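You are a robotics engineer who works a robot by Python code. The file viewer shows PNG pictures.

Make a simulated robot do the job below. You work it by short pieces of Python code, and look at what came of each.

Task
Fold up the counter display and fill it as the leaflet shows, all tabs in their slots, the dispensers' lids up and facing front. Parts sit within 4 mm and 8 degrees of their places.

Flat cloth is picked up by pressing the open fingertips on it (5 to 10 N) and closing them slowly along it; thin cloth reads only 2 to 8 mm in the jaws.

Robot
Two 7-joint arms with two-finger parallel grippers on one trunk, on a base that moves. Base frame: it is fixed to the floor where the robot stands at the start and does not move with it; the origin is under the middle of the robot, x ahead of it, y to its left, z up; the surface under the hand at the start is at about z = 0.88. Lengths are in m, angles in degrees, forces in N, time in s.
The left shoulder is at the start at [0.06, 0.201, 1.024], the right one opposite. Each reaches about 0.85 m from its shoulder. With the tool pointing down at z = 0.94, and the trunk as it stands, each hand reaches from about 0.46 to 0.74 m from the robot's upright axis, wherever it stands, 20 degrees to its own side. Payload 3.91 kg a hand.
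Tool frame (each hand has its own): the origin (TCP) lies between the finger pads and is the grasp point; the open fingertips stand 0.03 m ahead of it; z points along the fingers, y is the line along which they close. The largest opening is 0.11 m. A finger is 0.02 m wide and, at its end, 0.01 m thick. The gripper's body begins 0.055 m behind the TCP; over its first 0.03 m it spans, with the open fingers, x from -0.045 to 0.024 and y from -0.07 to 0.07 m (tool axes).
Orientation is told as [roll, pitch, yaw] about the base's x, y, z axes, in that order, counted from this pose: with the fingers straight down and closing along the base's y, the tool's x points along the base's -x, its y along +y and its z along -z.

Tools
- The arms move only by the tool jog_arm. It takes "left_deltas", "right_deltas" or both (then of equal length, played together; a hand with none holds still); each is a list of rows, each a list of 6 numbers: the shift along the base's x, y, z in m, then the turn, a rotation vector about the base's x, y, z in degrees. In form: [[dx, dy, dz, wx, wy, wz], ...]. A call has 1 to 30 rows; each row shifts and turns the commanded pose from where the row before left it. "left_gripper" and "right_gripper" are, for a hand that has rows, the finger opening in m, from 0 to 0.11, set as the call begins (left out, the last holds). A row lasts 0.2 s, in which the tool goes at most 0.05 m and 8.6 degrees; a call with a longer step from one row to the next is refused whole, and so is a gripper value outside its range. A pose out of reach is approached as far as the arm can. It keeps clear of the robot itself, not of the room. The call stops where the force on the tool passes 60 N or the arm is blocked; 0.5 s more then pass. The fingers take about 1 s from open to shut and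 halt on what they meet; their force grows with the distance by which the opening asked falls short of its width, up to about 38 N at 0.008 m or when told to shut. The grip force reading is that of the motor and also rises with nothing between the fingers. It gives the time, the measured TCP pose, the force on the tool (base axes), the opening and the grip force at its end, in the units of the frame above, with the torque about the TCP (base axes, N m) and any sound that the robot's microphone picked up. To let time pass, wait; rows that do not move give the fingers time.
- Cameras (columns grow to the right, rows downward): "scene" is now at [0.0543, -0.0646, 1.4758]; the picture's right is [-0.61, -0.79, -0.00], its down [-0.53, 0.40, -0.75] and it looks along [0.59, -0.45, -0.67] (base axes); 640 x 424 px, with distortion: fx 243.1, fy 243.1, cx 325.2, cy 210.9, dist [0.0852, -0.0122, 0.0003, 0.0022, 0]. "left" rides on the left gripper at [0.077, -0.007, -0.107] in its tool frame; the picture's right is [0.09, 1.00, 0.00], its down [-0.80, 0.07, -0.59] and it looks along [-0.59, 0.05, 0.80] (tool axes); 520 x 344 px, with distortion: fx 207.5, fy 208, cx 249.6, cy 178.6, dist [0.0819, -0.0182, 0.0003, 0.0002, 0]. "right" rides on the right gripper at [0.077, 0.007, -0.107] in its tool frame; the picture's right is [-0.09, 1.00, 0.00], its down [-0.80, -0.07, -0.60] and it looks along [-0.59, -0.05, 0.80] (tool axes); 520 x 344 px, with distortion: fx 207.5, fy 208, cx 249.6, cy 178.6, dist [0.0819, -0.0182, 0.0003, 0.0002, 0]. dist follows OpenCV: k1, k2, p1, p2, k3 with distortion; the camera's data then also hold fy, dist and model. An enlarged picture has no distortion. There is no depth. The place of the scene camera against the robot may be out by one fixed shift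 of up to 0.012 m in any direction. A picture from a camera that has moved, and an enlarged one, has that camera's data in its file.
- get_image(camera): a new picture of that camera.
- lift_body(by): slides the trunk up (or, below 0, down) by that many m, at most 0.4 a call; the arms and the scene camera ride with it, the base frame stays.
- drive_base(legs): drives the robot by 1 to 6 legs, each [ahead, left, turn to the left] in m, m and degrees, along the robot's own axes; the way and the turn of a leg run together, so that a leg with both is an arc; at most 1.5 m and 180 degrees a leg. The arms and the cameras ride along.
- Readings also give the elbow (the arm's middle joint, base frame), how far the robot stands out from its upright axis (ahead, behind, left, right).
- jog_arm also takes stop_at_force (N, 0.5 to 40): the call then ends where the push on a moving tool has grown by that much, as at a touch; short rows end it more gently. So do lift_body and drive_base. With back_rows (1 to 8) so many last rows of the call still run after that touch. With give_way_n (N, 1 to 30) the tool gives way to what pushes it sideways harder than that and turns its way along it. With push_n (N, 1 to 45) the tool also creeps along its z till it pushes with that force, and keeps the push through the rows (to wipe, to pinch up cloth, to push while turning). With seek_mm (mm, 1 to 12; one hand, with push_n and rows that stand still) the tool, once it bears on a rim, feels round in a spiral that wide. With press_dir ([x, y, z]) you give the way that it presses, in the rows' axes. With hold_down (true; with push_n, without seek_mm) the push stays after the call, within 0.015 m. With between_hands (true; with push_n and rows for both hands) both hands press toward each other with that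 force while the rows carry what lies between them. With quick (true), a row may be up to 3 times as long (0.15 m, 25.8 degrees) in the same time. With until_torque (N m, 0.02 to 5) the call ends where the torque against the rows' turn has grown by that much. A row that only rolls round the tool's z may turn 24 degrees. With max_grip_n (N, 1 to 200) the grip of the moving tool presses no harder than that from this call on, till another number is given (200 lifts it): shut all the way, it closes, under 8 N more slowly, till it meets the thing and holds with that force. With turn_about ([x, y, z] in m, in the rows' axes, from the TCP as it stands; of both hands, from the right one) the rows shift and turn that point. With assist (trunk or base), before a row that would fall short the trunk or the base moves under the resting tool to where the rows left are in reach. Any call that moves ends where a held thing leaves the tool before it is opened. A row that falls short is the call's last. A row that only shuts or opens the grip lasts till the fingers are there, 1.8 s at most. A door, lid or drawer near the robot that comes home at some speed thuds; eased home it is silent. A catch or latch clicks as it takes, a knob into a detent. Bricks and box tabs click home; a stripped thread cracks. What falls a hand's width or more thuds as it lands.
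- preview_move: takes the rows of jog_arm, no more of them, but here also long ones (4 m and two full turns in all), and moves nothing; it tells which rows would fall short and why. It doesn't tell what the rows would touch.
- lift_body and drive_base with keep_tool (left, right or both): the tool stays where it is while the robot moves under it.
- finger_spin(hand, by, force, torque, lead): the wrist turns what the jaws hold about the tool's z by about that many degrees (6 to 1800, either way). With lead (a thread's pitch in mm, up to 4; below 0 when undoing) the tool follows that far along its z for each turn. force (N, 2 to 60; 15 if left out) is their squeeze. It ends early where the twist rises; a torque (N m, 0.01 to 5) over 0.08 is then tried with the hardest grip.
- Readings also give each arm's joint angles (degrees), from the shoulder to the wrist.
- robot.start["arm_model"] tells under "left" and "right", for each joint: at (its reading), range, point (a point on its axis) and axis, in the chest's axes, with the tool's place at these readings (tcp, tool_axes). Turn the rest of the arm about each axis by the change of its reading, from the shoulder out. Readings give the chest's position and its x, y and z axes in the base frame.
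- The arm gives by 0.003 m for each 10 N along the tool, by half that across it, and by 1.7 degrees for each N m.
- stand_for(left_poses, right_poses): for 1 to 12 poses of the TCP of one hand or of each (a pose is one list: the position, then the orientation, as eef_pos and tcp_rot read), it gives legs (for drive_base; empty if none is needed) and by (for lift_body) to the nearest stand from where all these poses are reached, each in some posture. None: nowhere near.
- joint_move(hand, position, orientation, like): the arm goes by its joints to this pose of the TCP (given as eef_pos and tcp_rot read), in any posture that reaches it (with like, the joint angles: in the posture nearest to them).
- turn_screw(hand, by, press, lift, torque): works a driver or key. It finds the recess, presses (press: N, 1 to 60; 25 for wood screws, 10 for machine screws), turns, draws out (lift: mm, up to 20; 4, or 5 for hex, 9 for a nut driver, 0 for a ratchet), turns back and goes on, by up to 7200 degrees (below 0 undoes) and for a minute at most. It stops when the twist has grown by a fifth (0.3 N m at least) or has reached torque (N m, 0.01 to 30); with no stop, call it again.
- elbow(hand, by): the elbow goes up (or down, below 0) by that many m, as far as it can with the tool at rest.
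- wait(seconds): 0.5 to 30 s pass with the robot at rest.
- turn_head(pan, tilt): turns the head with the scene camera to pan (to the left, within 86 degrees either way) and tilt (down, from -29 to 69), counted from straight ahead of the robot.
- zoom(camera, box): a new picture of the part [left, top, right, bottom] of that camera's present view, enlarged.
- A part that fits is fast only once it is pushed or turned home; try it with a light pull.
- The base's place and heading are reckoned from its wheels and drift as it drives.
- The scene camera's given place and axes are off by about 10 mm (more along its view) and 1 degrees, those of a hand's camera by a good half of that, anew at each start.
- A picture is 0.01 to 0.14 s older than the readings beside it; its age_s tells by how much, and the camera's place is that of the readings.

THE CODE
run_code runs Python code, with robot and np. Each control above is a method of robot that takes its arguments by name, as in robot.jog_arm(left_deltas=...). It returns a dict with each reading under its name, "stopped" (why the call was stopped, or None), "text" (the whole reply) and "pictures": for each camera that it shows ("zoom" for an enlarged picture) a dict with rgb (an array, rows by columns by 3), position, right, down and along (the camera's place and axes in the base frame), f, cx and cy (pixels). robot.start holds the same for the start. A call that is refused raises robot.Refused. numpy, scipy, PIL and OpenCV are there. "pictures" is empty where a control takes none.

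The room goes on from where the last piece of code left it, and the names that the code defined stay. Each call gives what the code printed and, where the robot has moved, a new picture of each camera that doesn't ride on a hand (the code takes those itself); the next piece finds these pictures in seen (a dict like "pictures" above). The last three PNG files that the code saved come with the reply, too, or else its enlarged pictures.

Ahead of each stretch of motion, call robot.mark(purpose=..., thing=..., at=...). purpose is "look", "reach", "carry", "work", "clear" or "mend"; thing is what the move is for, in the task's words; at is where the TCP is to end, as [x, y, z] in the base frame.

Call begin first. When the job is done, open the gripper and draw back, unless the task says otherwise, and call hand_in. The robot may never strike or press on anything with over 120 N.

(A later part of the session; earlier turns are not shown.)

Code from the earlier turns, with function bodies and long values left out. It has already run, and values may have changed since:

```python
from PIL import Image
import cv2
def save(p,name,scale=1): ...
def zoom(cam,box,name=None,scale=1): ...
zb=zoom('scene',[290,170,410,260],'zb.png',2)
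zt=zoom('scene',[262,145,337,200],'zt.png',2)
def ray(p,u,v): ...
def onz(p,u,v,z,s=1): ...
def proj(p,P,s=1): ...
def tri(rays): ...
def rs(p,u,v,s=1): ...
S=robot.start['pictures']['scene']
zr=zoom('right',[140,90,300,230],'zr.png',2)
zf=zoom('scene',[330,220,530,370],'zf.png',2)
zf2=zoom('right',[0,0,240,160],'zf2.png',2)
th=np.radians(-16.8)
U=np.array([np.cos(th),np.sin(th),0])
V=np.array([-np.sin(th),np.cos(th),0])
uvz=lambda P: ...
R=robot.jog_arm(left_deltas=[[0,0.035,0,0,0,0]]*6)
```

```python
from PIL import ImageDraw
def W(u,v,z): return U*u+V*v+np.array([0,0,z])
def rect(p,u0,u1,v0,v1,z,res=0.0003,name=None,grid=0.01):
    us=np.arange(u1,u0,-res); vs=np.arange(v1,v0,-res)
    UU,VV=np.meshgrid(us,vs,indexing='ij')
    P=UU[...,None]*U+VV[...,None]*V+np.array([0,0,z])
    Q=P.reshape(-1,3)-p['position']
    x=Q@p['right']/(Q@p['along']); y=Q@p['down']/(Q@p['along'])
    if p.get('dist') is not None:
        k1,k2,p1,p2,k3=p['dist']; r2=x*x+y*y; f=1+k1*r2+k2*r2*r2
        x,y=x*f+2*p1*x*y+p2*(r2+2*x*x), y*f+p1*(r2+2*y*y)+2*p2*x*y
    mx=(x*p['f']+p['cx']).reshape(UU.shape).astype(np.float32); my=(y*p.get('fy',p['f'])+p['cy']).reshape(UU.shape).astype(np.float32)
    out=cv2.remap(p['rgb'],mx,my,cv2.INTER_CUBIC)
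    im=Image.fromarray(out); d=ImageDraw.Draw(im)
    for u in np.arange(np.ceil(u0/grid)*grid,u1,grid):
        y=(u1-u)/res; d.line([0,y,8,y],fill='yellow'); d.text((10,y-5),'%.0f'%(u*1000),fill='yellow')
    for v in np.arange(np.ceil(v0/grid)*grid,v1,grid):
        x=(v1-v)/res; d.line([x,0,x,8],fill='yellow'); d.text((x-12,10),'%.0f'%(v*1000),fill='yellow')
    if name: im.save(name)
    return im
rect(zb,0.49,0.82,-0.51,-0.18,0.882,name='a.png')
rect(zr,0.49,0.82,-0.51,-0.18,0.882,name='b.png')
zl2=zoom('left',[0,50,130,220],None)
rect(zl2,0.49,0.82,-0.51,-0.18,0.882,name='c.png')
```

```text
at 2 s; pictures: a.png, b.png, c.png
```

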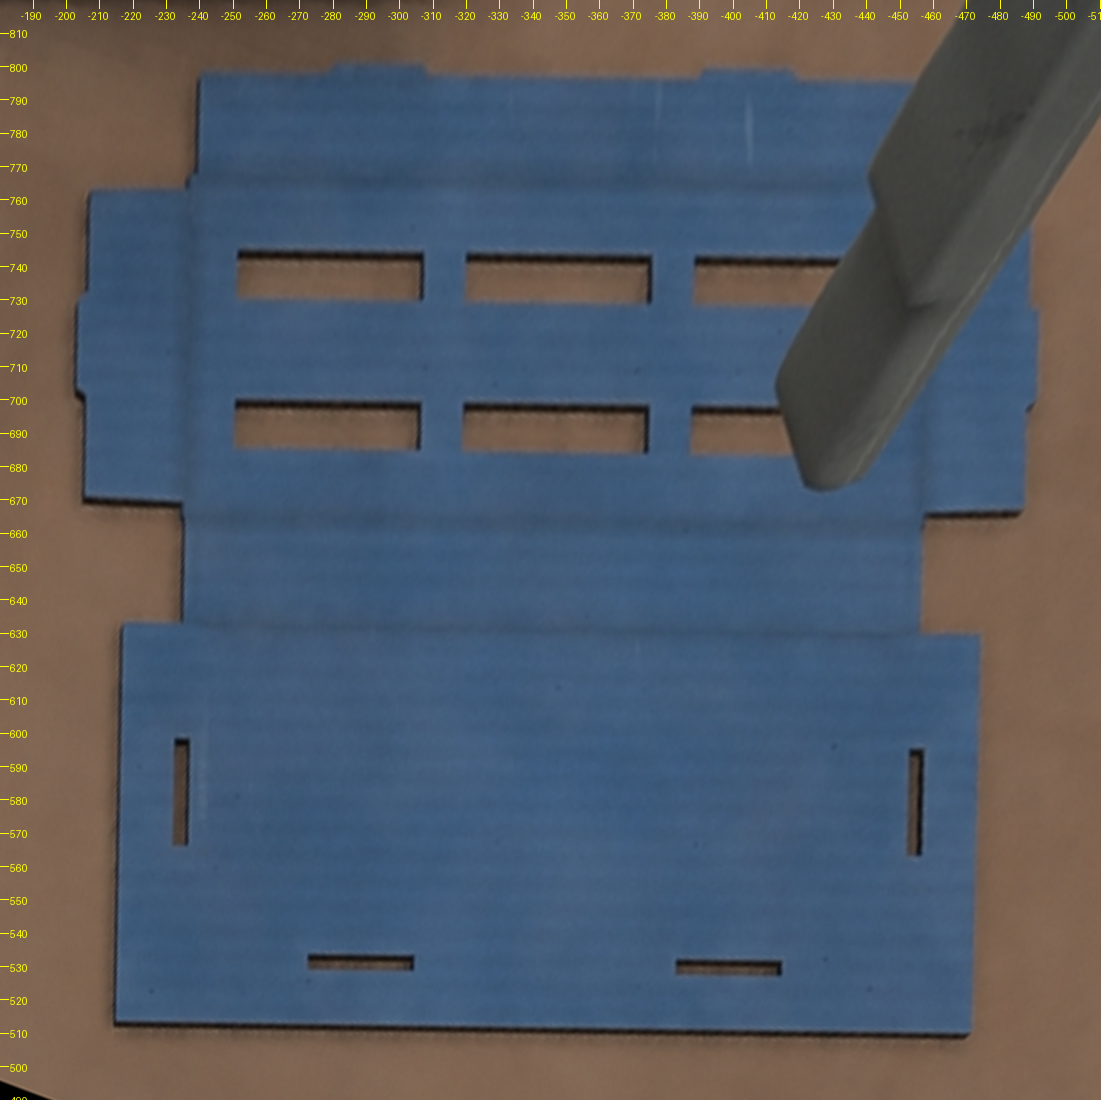

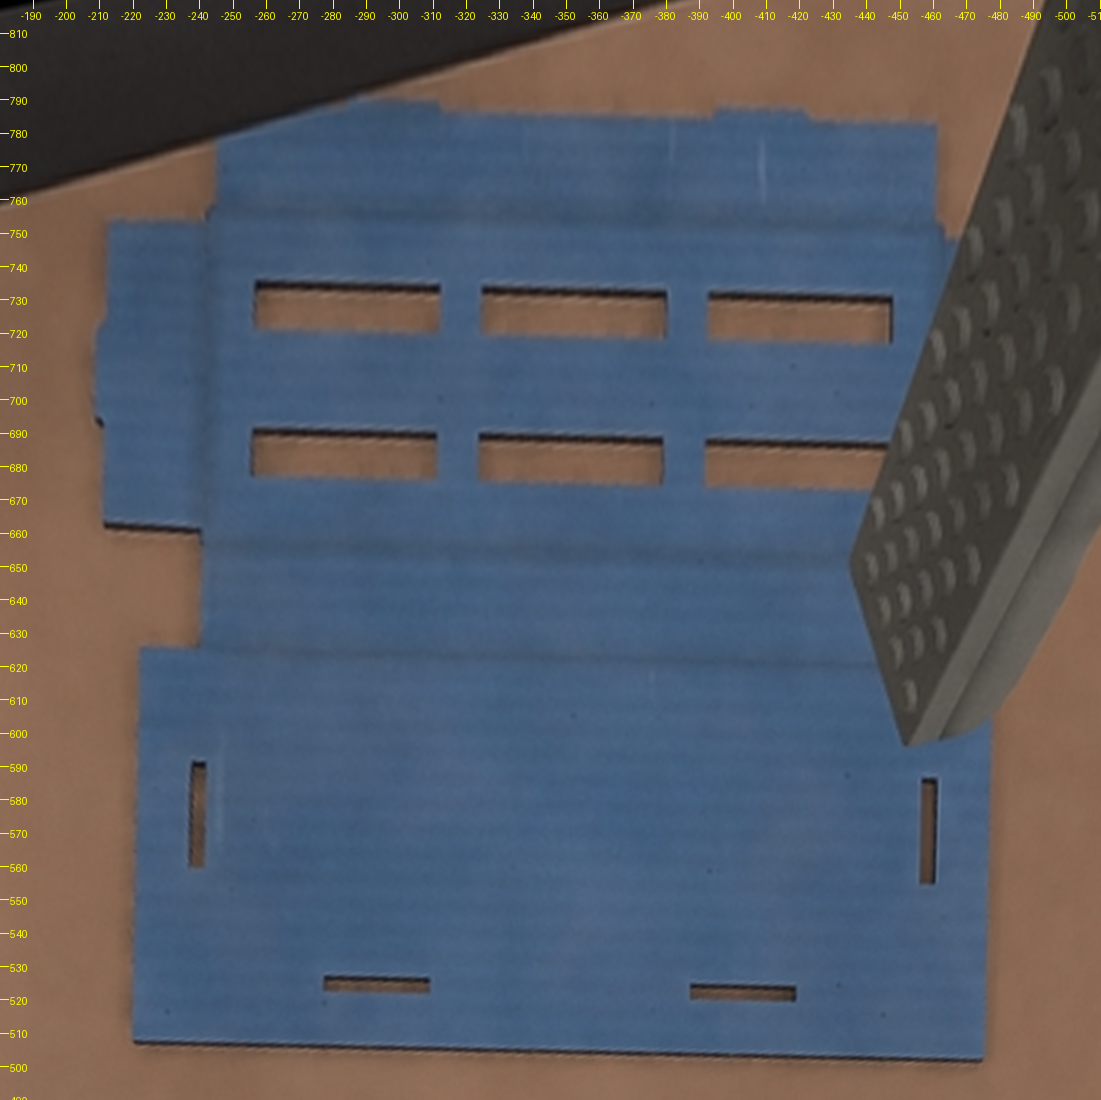

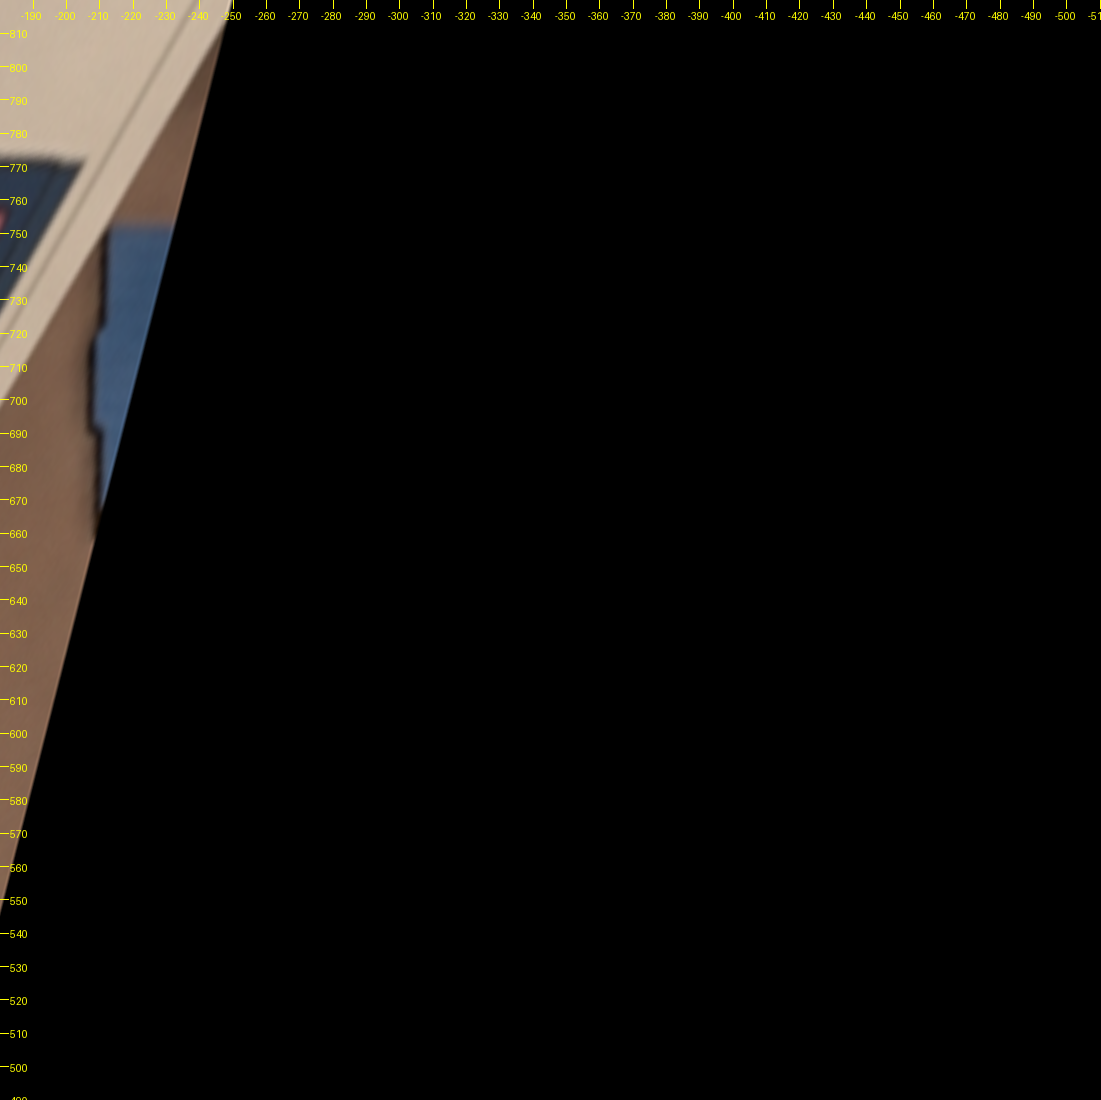

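```python
from scipy.spatial.transform import Rotation as Rot
from scipy.optimize import least_squares
AM=robot.start['arm_model']; R0=np.diag([-1.,1,-1]); Z=np.array([0,0,1.])
def rv(ax,deg): ax=np.array(ax,float); return Rot.from_rotvec(ax/np.linalg.norm(ax)*np.radians(deg)).as_matrix()
def rpy2R(r): return Rot.from_euler('xyz',r,degrees=True).as_matrix()@R0
def R2rpy(R): return Rot.from_matrix(R@R0.T).as_euler('xyz',degrees=True)
def fk(h,q):
    m=AM[h]; R=np.eye(3); t=np.zeros(3); pts=[]
    for i in range(7):
        p=np.array(m['point'][i]); pts.append(R@p+t)
        Ri=rv(m['axis'][i],q[i]-m['at'][i]); t=R@(p-Ri@p)+t; R=R@Ri
    return R@np.array(m['tcp'])+t, R@np.array(m['tool_axes']).T, np.array(pts)
print(fk('left',R['left_joint angles'])[0]+R['chest position'],R['left_eef_pos'])
def ik(h,p,Rm,q0,w3=0.0003,wq=0.0003):
    rg=np.array(AM[h]['range']); q0=np.clip(np.array(q0,float),rg[:,0]+.1,rg[:,1]-.1)
    def f(q):
        pp,RR,_=fk(h,q)
        return np.r_[(pp-p)*30,Rot.from_matrix(RR@Rm.T).as_rotvec()*5,w3*q[2],wq*(q-q0)]
    s=least_squares(f,q0,bounds=(rg[:,0],rg[:,1]),max_nfev=60)
    return s.x,np.linalg.norm(s.fun[:3])/30,np.degrees(np.linalg.norm(s.fun[3:6])/5)
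Rt=rv(Z,-16.8)
def tochest(p,Rm,st):
    u0,v0,hd,zc=st; Rb=rv(Z,-16.8+hd); return Rb.T@(p-W(u0,v0,zc)),Rb.T@Rm
def test(h,poses,st,q):
    u0,v0,hd,zc=st; Rb=rv(Z,-16.8+hd)
    for p,Rm in poses:
        q,e,er=ik(h,*tochest(p,Rm,st),q); el=uvz(Rb@fk(h,q)[2][3]+W(u0,v0,zc))
        print(np.round(q),'err %.3f %.1f'%(e,er),'elbow',np.round(el,2))
    return q
for st in [(0.08,-0.2,0,1.024),(0.08,-0.2,0,1.12)]:
  for yaw in (90,-90):
    print(st,yaw)
    Rg=rv(Z,-16.8+yaw)@R0; H1=W(0.623,-0.475,0.882)
    poses=[(H1+rv(V,-a)@(U*0.083+Z*0.028),rv(V,-a)@Rg) for a in range(0,91,15)]
    test('right',poses,st,[10,40,0,40,-10,90,-yaw])
```

```text
[0.3692 0.1425 1.1579] [0.3702, 0.1428, 1.1583]
(0.08, -0.2, 0, 1.024) 90
[  3.  53.  -2.  54. -20.  72. -88.] err 0.000 0.0 elbow [ 0.41 -0.48  1.21]
[  3.  41.  -1.  74. -23.  50. -84.] err 0.000 0.0 elbow [ 0.36 -0.5   1.26]
[  2.  32.  -4.  91. -28.  28. -78.] err 0.000 0.0 elbow [ 0.32 -0.5   1.29]
[-10.  27. -21. 106. -30.   2. -74.] err 0.000 0.0 elbow [ 0.29 -0.48  1.32]
[-11.  25. -24. 118. -13. -24. -92.] err 0.000 0.0 elbow [ 0.28 -0.48  1.32]
[  0.  27. -16. 127. -14. -51. -97.] err 0.000 0.0 elbow [ 0.29 -0.5   1.31]
[  11.   36.  -11.  131.  -19.  -80. -100.] err 0.000 0.0 elbow [ 0.34 -0.53  1.27]
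(0.08, -0.2, 0, 1.024) -90
[  3.  53.  -2.  54. -20.  72.  92.] err 0.000 0.0 elbow [ 0.41 -0.48  1.21]
[  3.  41.  -1.  74. -23.  50.  96.] err 0.000 0.0 elbow [ 0.36 -0.5   1.26]
[  2.  32.  -4.  91. -28.  28. 102.] err 0.000 0.0 elbow [ 0.32 -0.5   1.29]
[-10.  27. -21. 106. -30.   2. 106.] err 0.000 0.0 elbow [ 0.29 -0.48  1.32]
[-11.  25. -24. 118. -13. -24.  88.] err 0.000 0.0 elbow [ 0.28 -0.48  1.32]
[  0.  27. -16. 127. -14. -51.  83.] err 0.000 0.0 elbow [ 0.29 -0.5   1.31]
[ 11.  36. -11. 131. -19. -80.  80.] err 0.000 0.0 elbow [ 0.34 -0.53  1.27]
(0.08, -0.2, 0, 1.12) 90
[  6.  61.  -2.  57. -20.  61. -88.] err 0.000 0.0 elbow [ 0.43 -0.49  1.26]
[  6.  50.  -3.  77. -24.  38. -83.] err 0.000 0.0 elbow [ 0.4  -0.5   1.32]
[  2.  42. -10.  94. -30.  13. -76.] err 0.000 0.0 elbow [ 0.37 -0.49  1.35]
[ -6.  40. -22. 107. -17. -14. -85.] err 0.000 0.0 elbow [ 0.35 -0.47  1.37]
[  1.  40. -17. 118. -12. -40. -95.] err 0.000 0.0 elbow [ 0.36 -0.49  1.36]
[ 10.  46. -12. 124. -16. -67. -99.] err 0.000 0.0 elbow [ 0.38 -0.52  1.33]
[  19.   56.   -8.  124.  -23.  -93. -104.] err 0.000 0.0 elbow [ 0.4  -0.55  1.27]
(0.08, -0.2, 0, 1.12) -90
[  6.  61.  -2.  57. -20.  61.  92.] err 0.000 0.0 elbow [ 0.43 -0.49  1.26]
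[  6.  50.  -3.  77. -24.  38.  97.] err 0.000 0.0 elbow [ 0.4  -0.5   1.32]
[  2.  42. -10.  93. -30.  13. 104.] err 0.000 0.0 elbow [ 0.37 -0.49  1.35]
[ -6.  40. -22. 107. -17. -14.  95.] err 0.000 0.0 elbow [ 0.35 -0.47  1.37]
[  1.  40. -17. 118. -12. -40.  85.] err 0.000 0.0 elbow [ 0.36 -0.49  1.36]
[ 10.  46. -12. 124. -16. -67.  81.] err 0.000 0.0 elbow [ 0.38 -0.52  1.33]
[ 19.  56.  -8. 124. -23. -93.  76.] err 0.000 0.0 elbow [ 0.4  -0.55  1.27]
at 2 s; pictures: none, as the robot has not moved
```

```python
from scipy.spatial.transform import Slerp
ST=R
def pose(h,s=None):
    s=s or ST; return np.array(s[h+'_eef_pos'],float),rpy2R(s[h+'_tcp_rot'])
def show(s,hs=('left','right')):
    print('t',s['time_s'],'stopped:',s['stopped'])
    for h in hs:
        print(h,'uvz',uvz(np.array(s[h+'_eef_pos'])),'rpy',s[h+'_tcp_rot'],'F(uvz)',np.round(uvz(np.array(s[h+'_force'])),1),'T(uvz)',np.round(uvz(np.array(s[h+'_wrist_torque'])),2),'w',s[h+'_gripper_width'],'g',s[h+'_gripper_force'],'q',s[h+'_joint angles'],'elb',np.round(uvz(np.array(s[h+'_elbow'])),2))
    std=('time_s','left_','right_','trunk','robot x','stands','chest','head pan','left joints','right joints')
    for ln in s['text'].split('\n'):
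        if not ln.startswith(std) or 'mean' in ln: print('  >',ln)
def resample(wps,n=None,step=0.04,ang=7.5,ease=True):
    P=np.array([w[0] for w in wps]); Rs=Rot.from_matrix([w[1] for w in wps])
    d=[max(np.linalg.norm(P[i+1]-P[i])/step,np.degrees((Rs[i+1]*Rs[i].inv()).magnitude())/ang,1e-6) for i in range(len(P)-1)]
    c=np.r_[0,np.cumsum(d)]
    if n is None: n=max(1,int(np.ceil(c[-1]+(1 if ease and c[-1]>1 else 0))))
    w=np.ones(n)
    if ease and n>2: w[0]=w[-1]=0.5
    s=np.clip(np.r_[0,np.cumsum(w)]/w.sum()*c[-1],0,c[-1])
    PP=np.stack([np.interp(s,c,P[:,k]) for k in range(3)],1); RR=Slerp(c,Rs)(s)
    return [list(map(float,np.r_[PP[i+1]-PP[i],np.degrees((RR[i+1]*RR[i].inv()).as_rotvec())])) for i in range(n)]
def rows(h,wps,**k): return resample([pose(h)]+list(wps),**k)
def jog(**k):
    global ST
    ST=robot.jog_arm(**k); show(ST,[h for h in('left','right') if h+'_deltas' in k]); return ST
def go(h,wps,grip=None,step=0.04,ang=7.5,hold=0,**k):
    rr=rows(h,wps,step=step,ang=ang)+[[0]*6]*hold; kw={h+'_deltas':rr}
    if grip is not None: kw[h+'_gripper']=grip
    return jog(**kw,**k)
VIEWS=[dict(h='right',pic=zr,pose=pose('right',robot.start))]
tgt=np.array([0.47,-0.26,1.13])
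robot.mark(purpose='reach',thing='counter display blank',at=tgt.tolist())
go('right',[(tgt,rv(Z,60)@R0)])
d=W(0.08,-0.2,0)[:2]-np.array(ST['robot x, y, heading'][:2]); a=rv(Z,8.8)[:2,:2]@d/0.996
robot.mark(purpose='reach',thing='counter display blank',at=W(0.55,-0.46,1.13).tolist())
ST=robot.drive_base(legs=[[float(a[0]),float(a[1]),-17.6]]); print(ST['text'])
r=robot.get_image(camera='right')['pictures']['right']; save(r,'r.png',2)
l=robot.get_image(camera='left')['pictures']['left']; save(l,'l.png',2)
```

```text
t 4.8 stopped: None
right uvz [ 0.5235 -0.1128  1.1315] rpy [0.3, -0.2, 60.1] F(uvz) [-0.3  0.2 -0.1] T(uvz) [ 0.02 -0.02  0.01] w 0.1099 g 0.1 q [7.1, 17.9, 20.1, 74.3, -25.5, 93.0, -48.1] elb [ 0.25 -0.26  1.32]
time_s: 6.8
left_eef_pos: [0.4137, -0.1847, 1.1564]
left_tcp_rot: [0.1, 0.0, -17.9]
left_force: [0.5, -0.1, -0.2]
left_wrist_torque: [-0.01, 0.0, 0.02]
left_gripper_width: 0.1099
left_gripper_force: 0.1
left_joint angles: [-34.2, 7.5, -5.8, 89.2, -16.9, 93.0, 28.9]
left_elbow: [0.1991, 0.0418, 1.3475]
right_eef_pos: [0.3837, -0.5977, 1.131]
right_tcp_rot: [0.3, -0.1, 42.0]
right_force: [-0.5, -0.5, 0.3]
right_wrist_torque: [0.02, -0.02, -0.03]
right_gripper_width: 0.1099
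right_gripper_force: 0.0
right_joint angles: [7.2, 17.9, 20.0, 74.4, -25.5, 93.0, -48.1]
right_elbow: [0.0741, -0.5649, 1.324]
trunk travel left (down, up): [-0.468, 0.122]
robot x, y, heading: [0.0197, -0.2048, -17.9]
stands out: [0.536, 0.287, 0.367, 0.395]
chest position: [0.018, -0.2081, 1.0248]
chest axes: [[0.9514, -0.3078, -0.0016], [0.3079, 0.9514, 0.0005], [0.0013, -0.001, 1.0]]
head pan, tilt: [-37.4, 41.7]
at 7 s; pictures: scene, r.png, l.png
```

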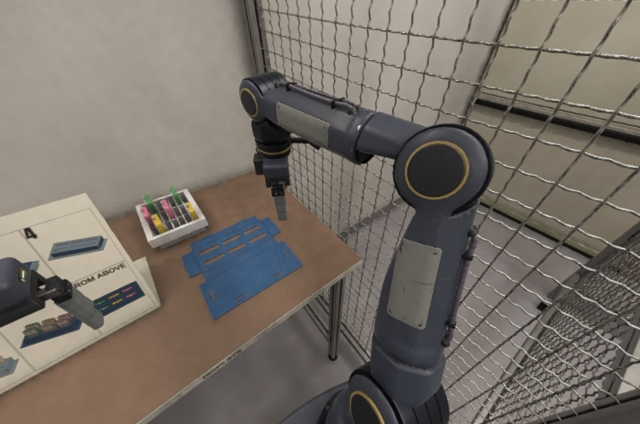

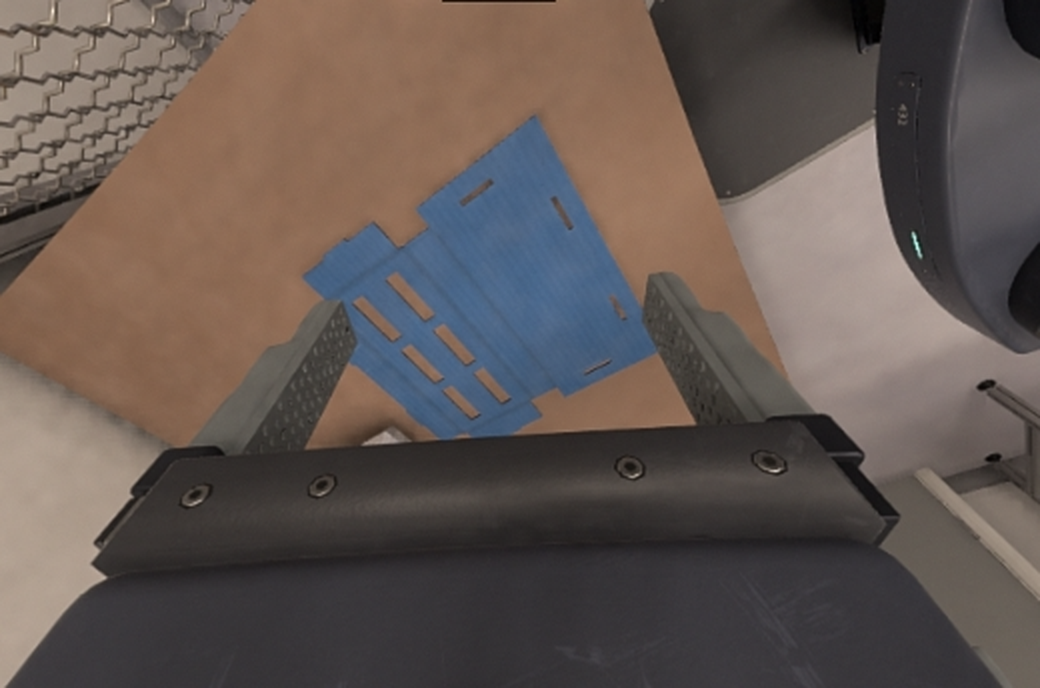

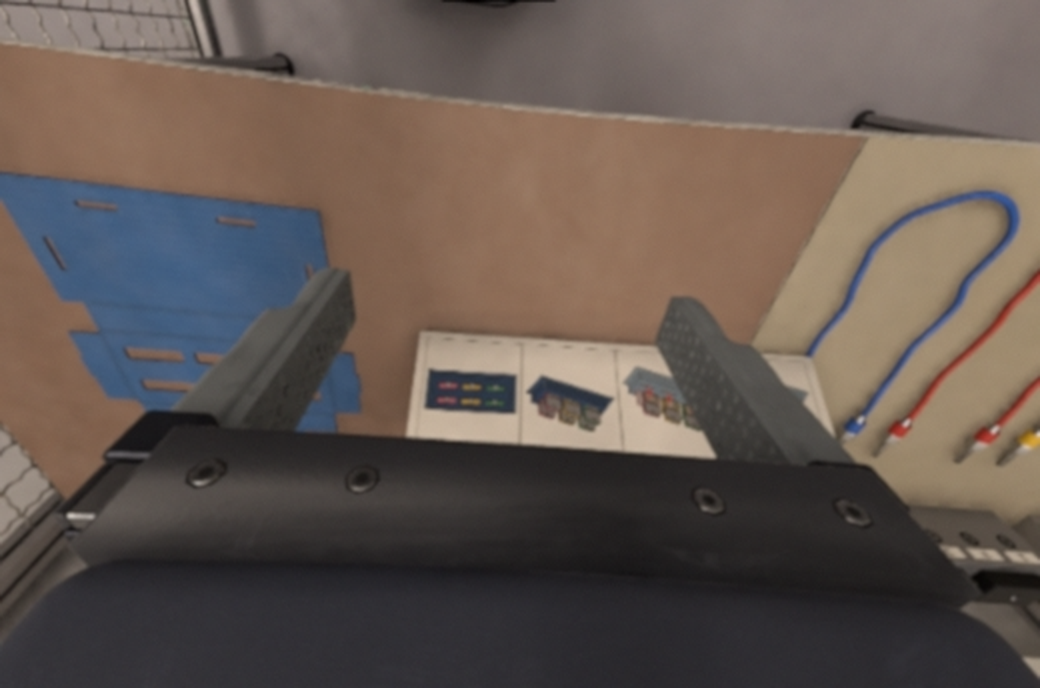

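```python
zs1=zoom('scene',[170,205,320,325]); zr1=zoom('right',[130,50,350,225]); zl1=zoom('left',[0,75,195,215])
P1={h:pose(h) for h in('left','right')}
rect(zs1,0.49,0.82,-0.51,-0.18,0.882,name='a.png')
rect(zr1,0.49,0.82,-0.51,-0.18,0.882,name='b.png')
rect(zl1,0.49,0.82,-0.51,-0.18,0.882,name='c.png')
```

```text
at 7 s; pictures: a.png, b.png, c.png
```

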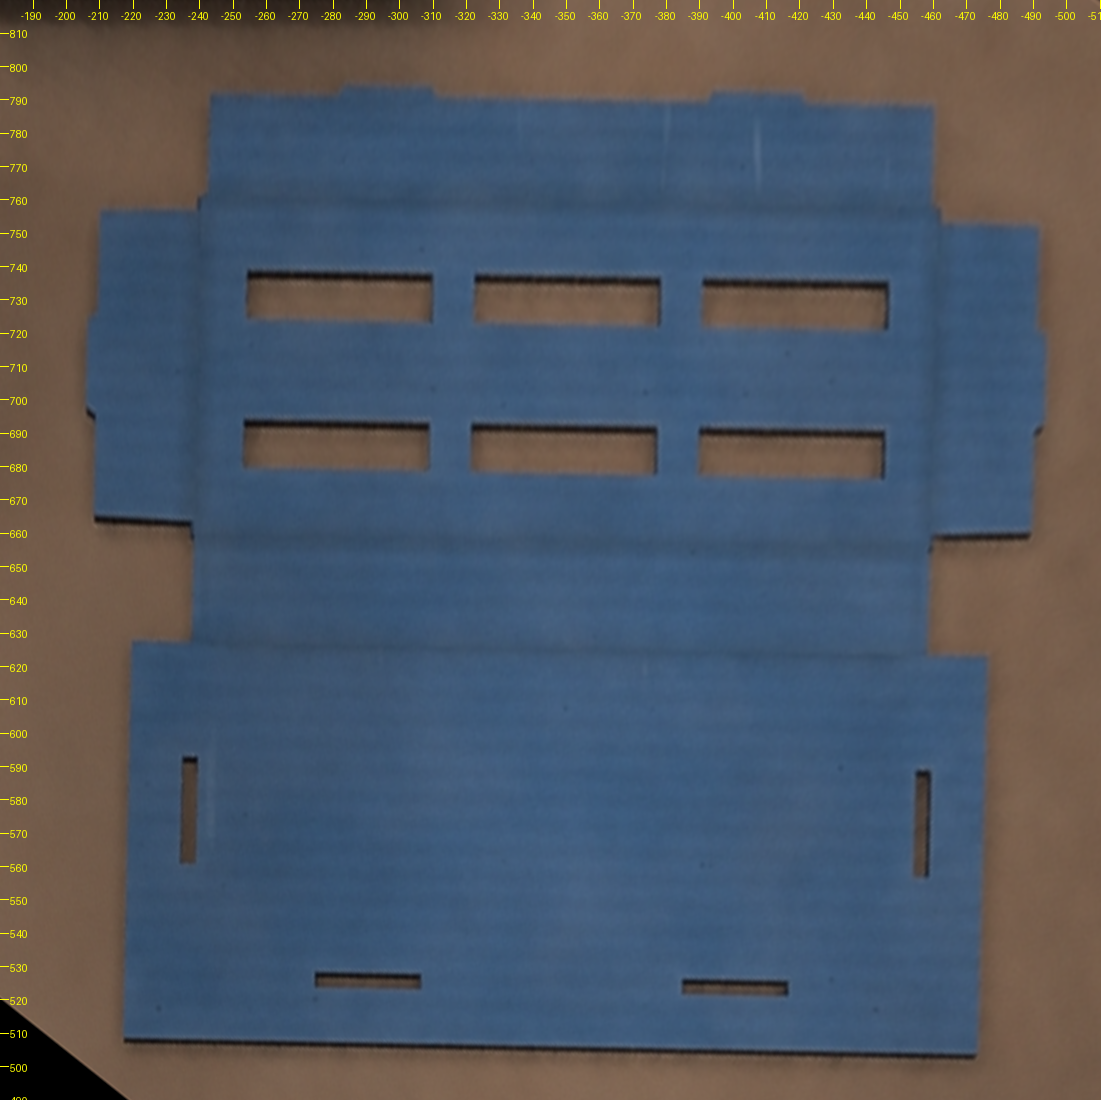

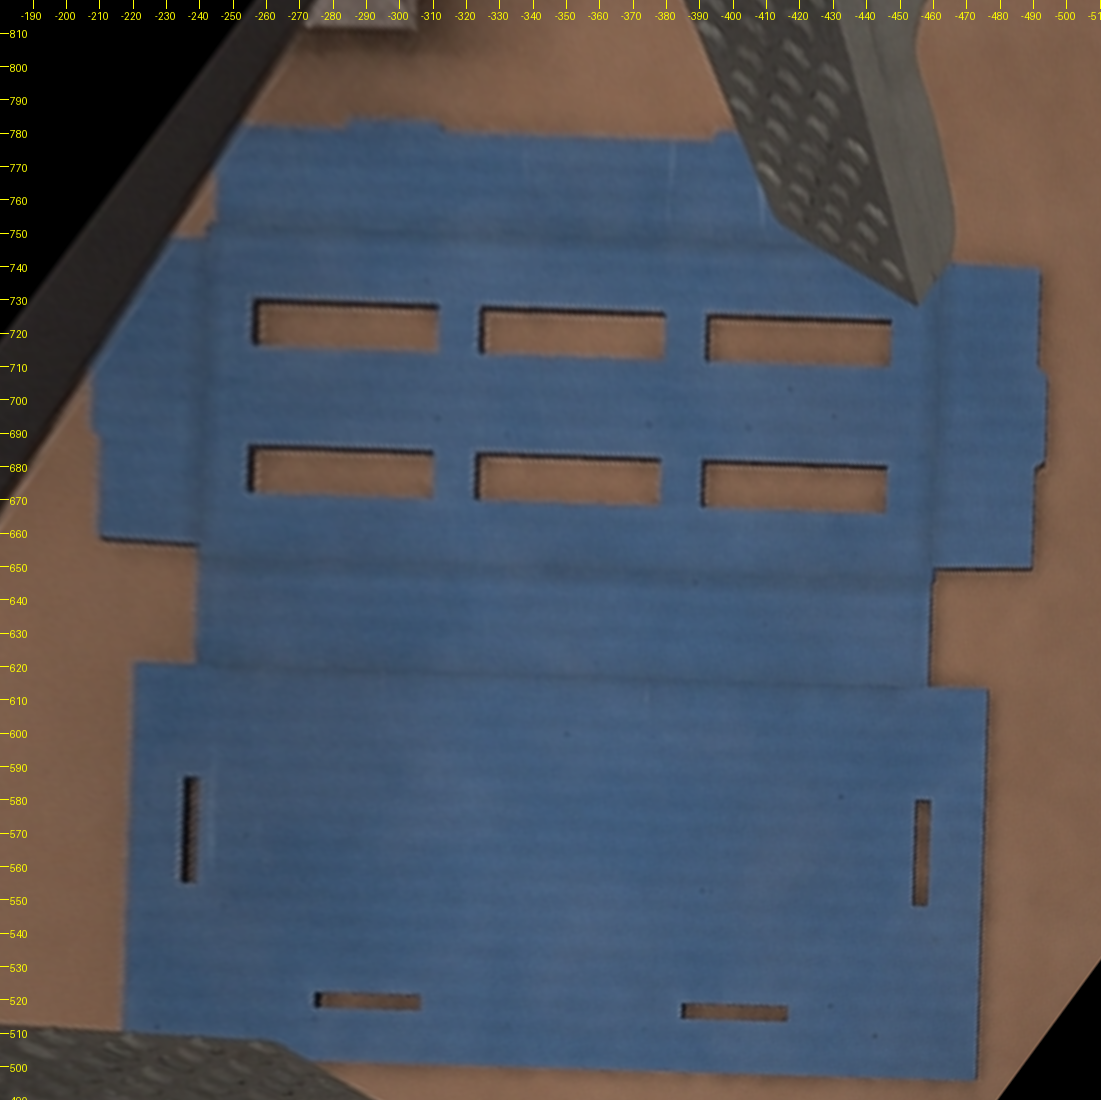

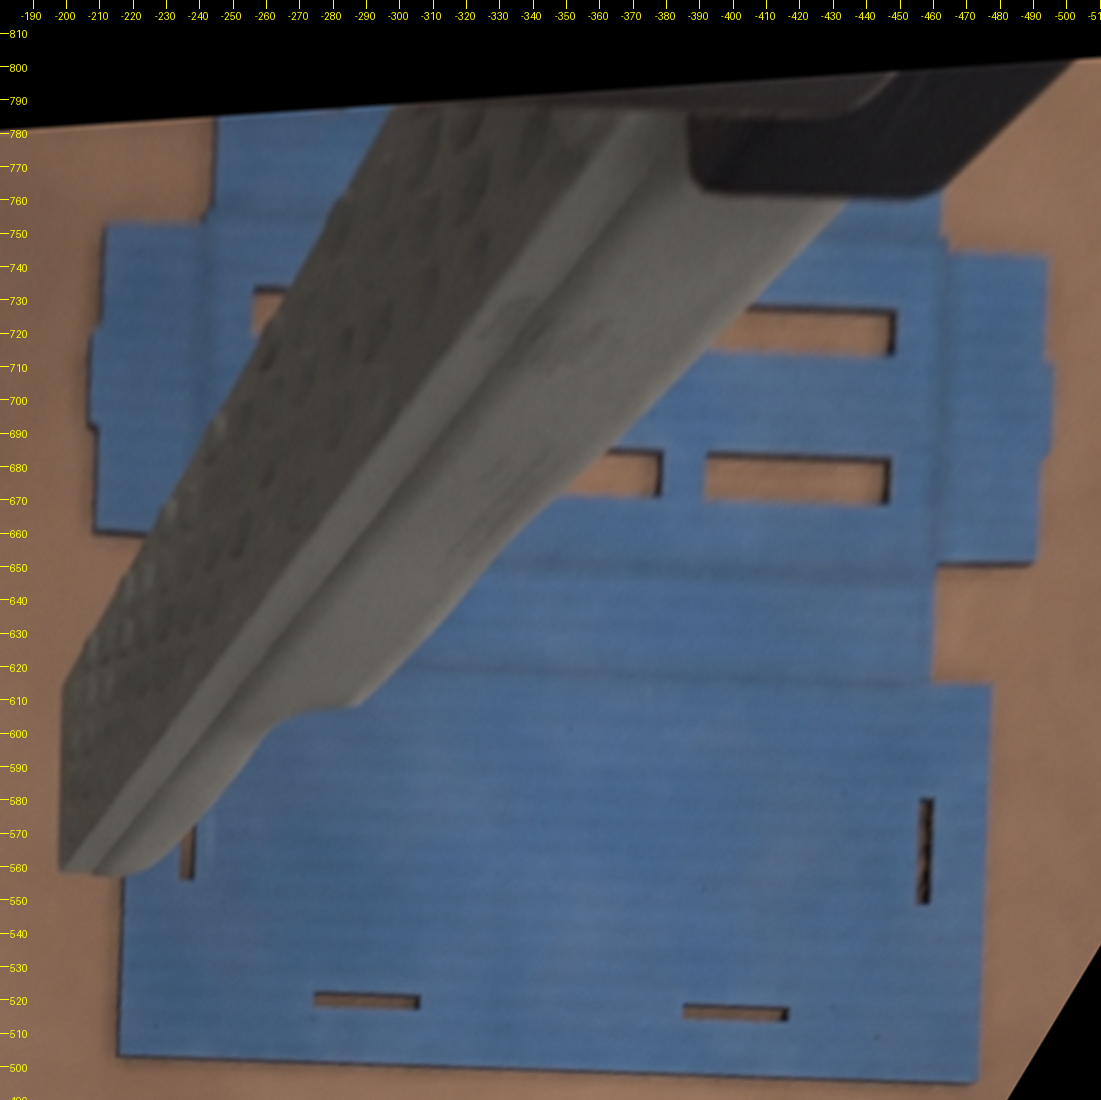

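```python
zfa=zoom('right',[130,130,215,190],'a.png',2); zfb=zoom('right',[295,125,380,185],'b.png',2)
zt1=zoom('scene',[125,178,220,255],'c.png',2)
```

```text
at 7 s; pictures: a.png, b.png, c.png
```

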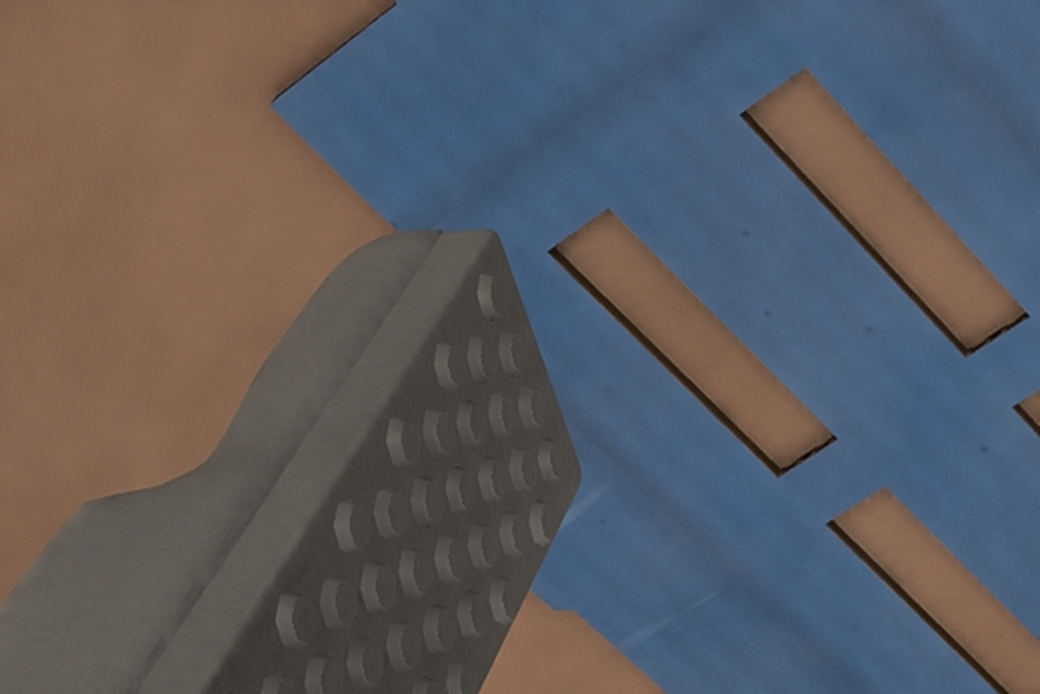

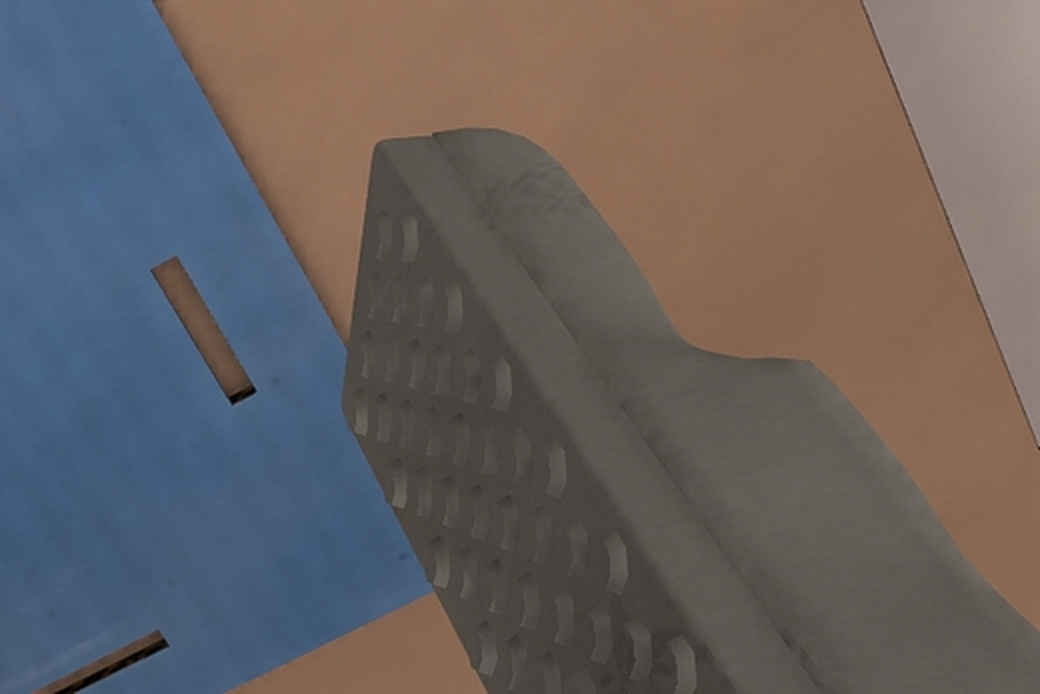

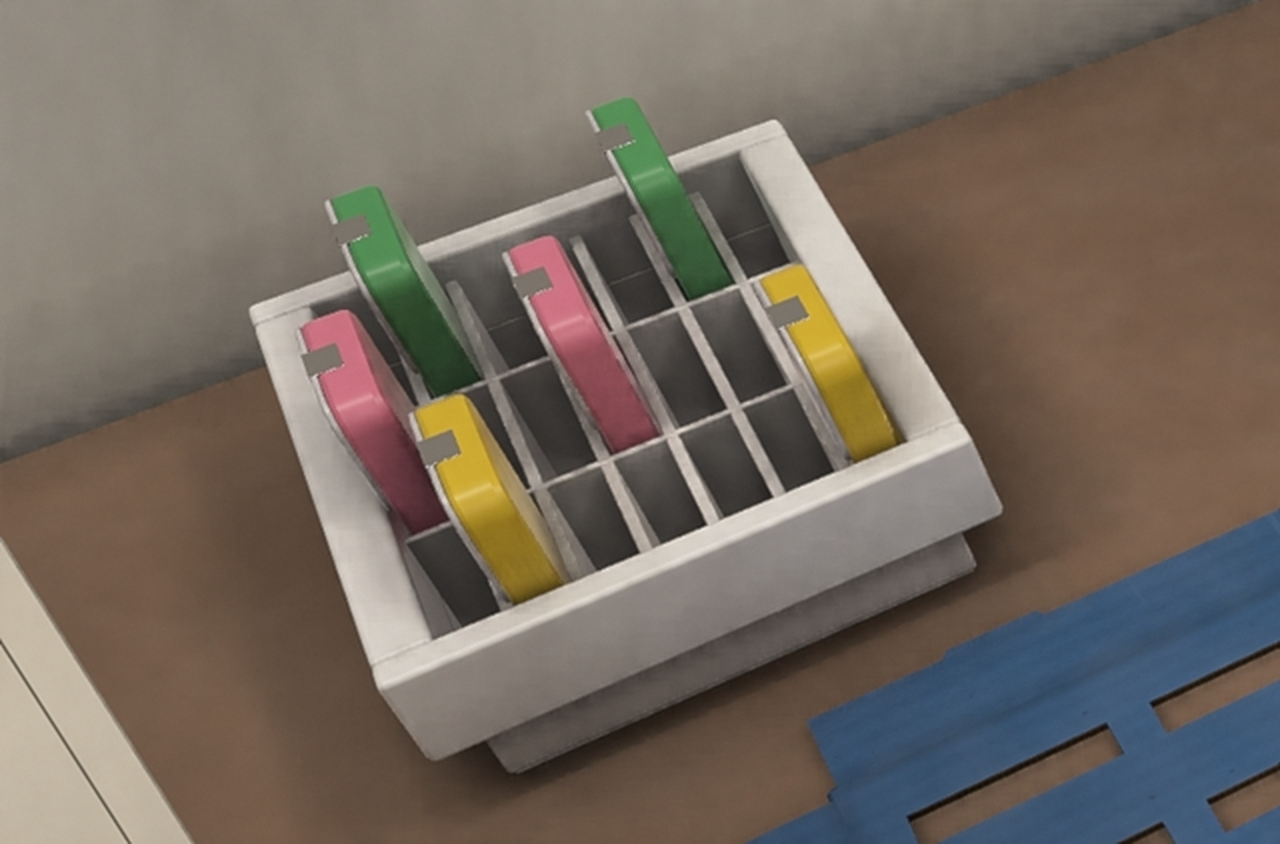

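```python
p,Rm=pose('right')
for zz,sy in((zfa,-1),(zfb,1)):
    print(proj(zz,[p+Rm@np.array([sx*0.01,sy*0.055,0.03]) for sx in(1,-1)],2), 'px per mm',zz['f']*2/150)
zfc=zoom('left',[130,120,215,180],'a.png',2); zfd=zoom('left',[300,130,385,190],'b.png',2)
p,Rm=pose('left')
for zz,sy in((zfc,-1),(zfd,1)):
    print(proj(zz,[p+Rm@np.array([sx*0.01,sy*0.055,0.03]) for sx in(1,-1)],2))
def setB(o,yaw):
    global BO,BYAW,EX,EY,RB
    BO=np.array(o,float); BYAW=yaw; EY=rv(Z,yaw)@np.array([1.,0,0]); EX=np.cross(EY,Z); RB=np.stack([EX,EY,Z],1)
setB(W(0.6178,-0.3485,0.88),-18.45)
B=lambda x,y,z: BO+RB@np.array([x,y,z])/1000
iB=lambda P: RB.T@(np.array(P)-BO)*1000
def show(s,hs=('left','right')):
    print('t',s['time_s'],'stopped:',s['stopped'])
    for h in hs:
        p,Rm=pose(h,s)
        print(h,'TCP',np.round(iB(p),1),'tip',np.round(iB(p+Rm[:,2]*0.03),1),'z',np.round(RB.T@Rm[:,2],3),'y',np.round(RB.T@Rm[:,1],3),'F',np.round(RB.T@np.array(s[h+'_force']),1),'T',np.round(RB.T@np.array(s[h+'_wrist_torque']),2),'w',s[h+'_gripper_width'],'g',s[h+'_gripper_force'],'\n   q',s[h+'_joint angles'],'elb',np.round(uvz(np.array(s[h+'_elbow'])),2))
    std=('time_s','left_','right_','trunk','robot x','stands','chest','head pan','left joints','right joints')
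    for ln in s['text'].split('\n'):
        if not ln.startswith(std) or 'mean' in ln: print('  >',ln)
show(ST)
```

```text
[[507.0219 203.3124]
 [597.3866 463.5302]] px per mm 16.104
[[387.8496 114.383 ]
 [350.3602 395.5273]] px per mm 16.14666666666667
[[532.0451 141.4856]
 [569.922  424.6081]]
[[352.1604 167.4888]
 [263.0862 430.7562]]
t 6.8 stopped: None
left TCP [-286.3 -176.7  276.4] tip [-286.3 -176.7  246.4] z [-0.002 -0.    -1.   ] y [-1.    -0.01   0.002] F [-0.1  0.5 -0.2] T [ 0.   -0.01  0.02] w 0.1099 g 0.1 
   q [-34.2, 7.5, -5.8, 89.2, -16.9, 93.0, 28.9] elb [0.18 0.1  1.35]
right TCP [115.  -74.4 251. ] tip [114.9 -74.6 221. ] z [-0.004 -0.004 -1.   ] y [-0.493 -0.87   0.005] F [ 0.6 -0.3  0.3] T [ 0.01  0.03 -0.03] w 0.1099 g 0.0 
   q [7.2, 17.9, 20.0, 74.4, -25.5, 93.0, -48.1] elb [ 0.23 -0.52  1.32]
at 7 s; pictures: a.png, b.png
```

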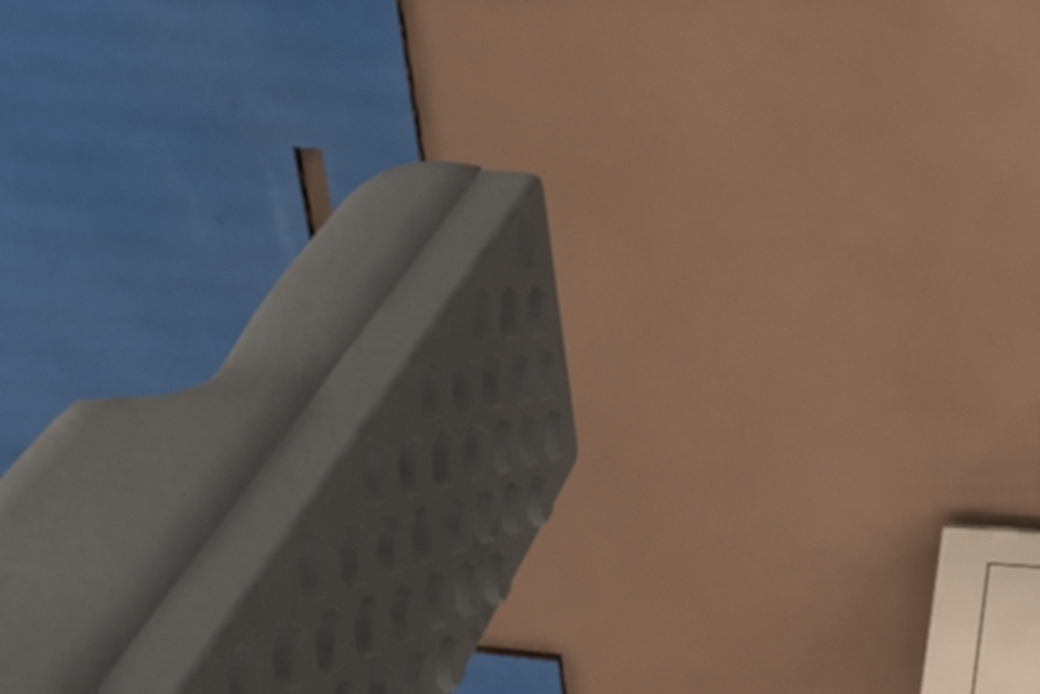

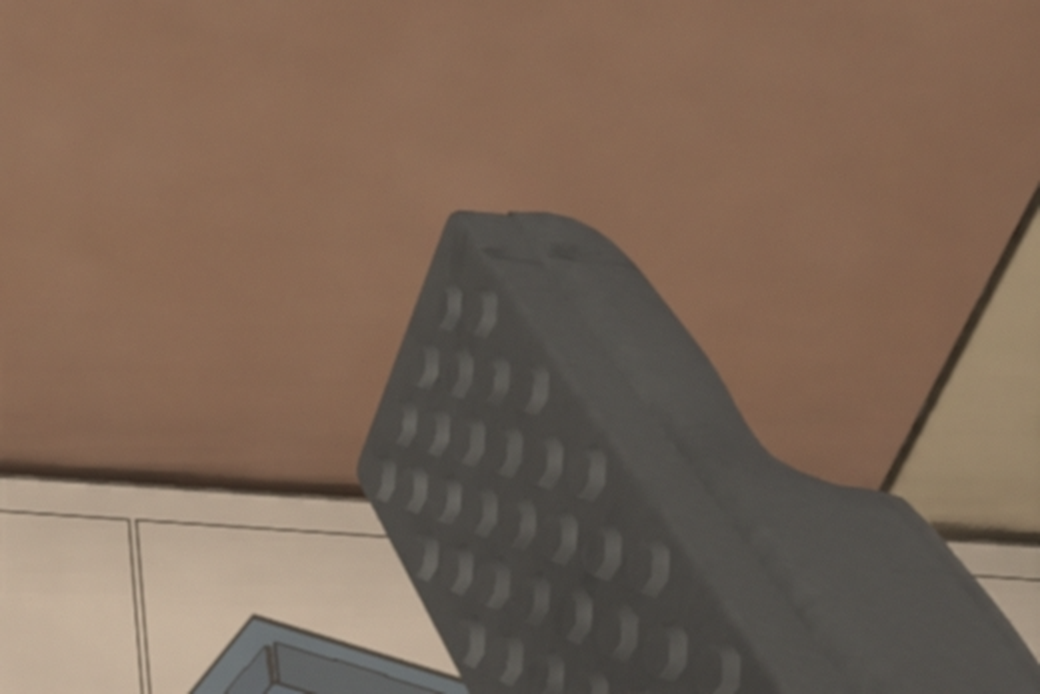

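```python
def Rtool(z,x):
    z=RB@np.array(z,float); z/=np.linalg.norm(z); x=RB@np.array(x,float); x-=z*(x@z); x/=np.linalg.norm(x); return np.stack([x,np.cross(z,x),z],1)
def at(P,Rm,off=(0,0,30)): return (P-Rm@np.array(off)/1000,Rm)
sd=lambda a: np.sin(np.radians(a)); cd=lambda a: np.cos(np.radians(a))
def go2(wl,wr,gl=None,gr=None,step=0.04,ang=7.5,pre=False,**k):
    n=max(len(rows('left',wl,step=step,ang=ang)),len(rows('right',wr,step=step,ang=ang)))
    kw=dict(left_deltas=rows('left',wl,n=n,step=step,ang=ang),right_deltas=rows('right',wr,n=n,step=step,ang=ang))
    if pre: print(robot.preview_move(**kw)['text']); return
    if gl is not None: kw['left_gripper']=gl
    if gr is not None: kw['right_gripper']=gr
    return jog(**kw,**k)
RH=Rtool([sd(35)*.7071,sd(35)*.7071,-cd(35)],[-1,-1,0])
RG=Rtool([0,0,-1],[1,0,0])
wl=[at(B(-122,-113,16),RH,(10,0,30))]; wr=[at(B(126,83,25),RG)]
go2(wl,wr,pre=True)
robot.mark(purpose='reach',thing='counter display blank',at=wr[-1][0].tolist())
go2(wl,wr,gl=0.0,gr=0.11,step=0.035)
r=robot.get_image(camera='right')['pictures']['right']; save(r,'r.png',2)
l=robot.get_image(camera='left')['pictures']['left']; save(l,'l.png',2)
```

```text
every row is in reach
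t 9.9 stopped: None
left TCP [-127.3 -118.7   48.4] tip [-115.2 -106.5   23.8] z [ 0.403  0.406 -0.82 ] y [-0.71   0.704  0.   ] F [0.1 0.1 0.8] T [-0.   -0.02 -0.02] w 0.0 g 27.1 
   q [-32.6, 29.6, -5.3, 121.0, -30.6, 6.6, 8.7] elb [0.28 0.02 1.33]
right TCP [124.9  83.4  54.4] tip [125.   83.5  24.4] z [ 0.003  0.002 -1.   ] y [-0.001 -1.    -0.002] F [ 0.6 -0.3  0.1] T [0. 0. 0.] w 0.1099 g 0.0 
   q [10.7, 52.1, 18.8, 53.5, -35.8, 78.7, -80.2] elb [ 0.39 -0.52  1.2 ]
at 10 s; pictures: scene, r.png, l.png
```

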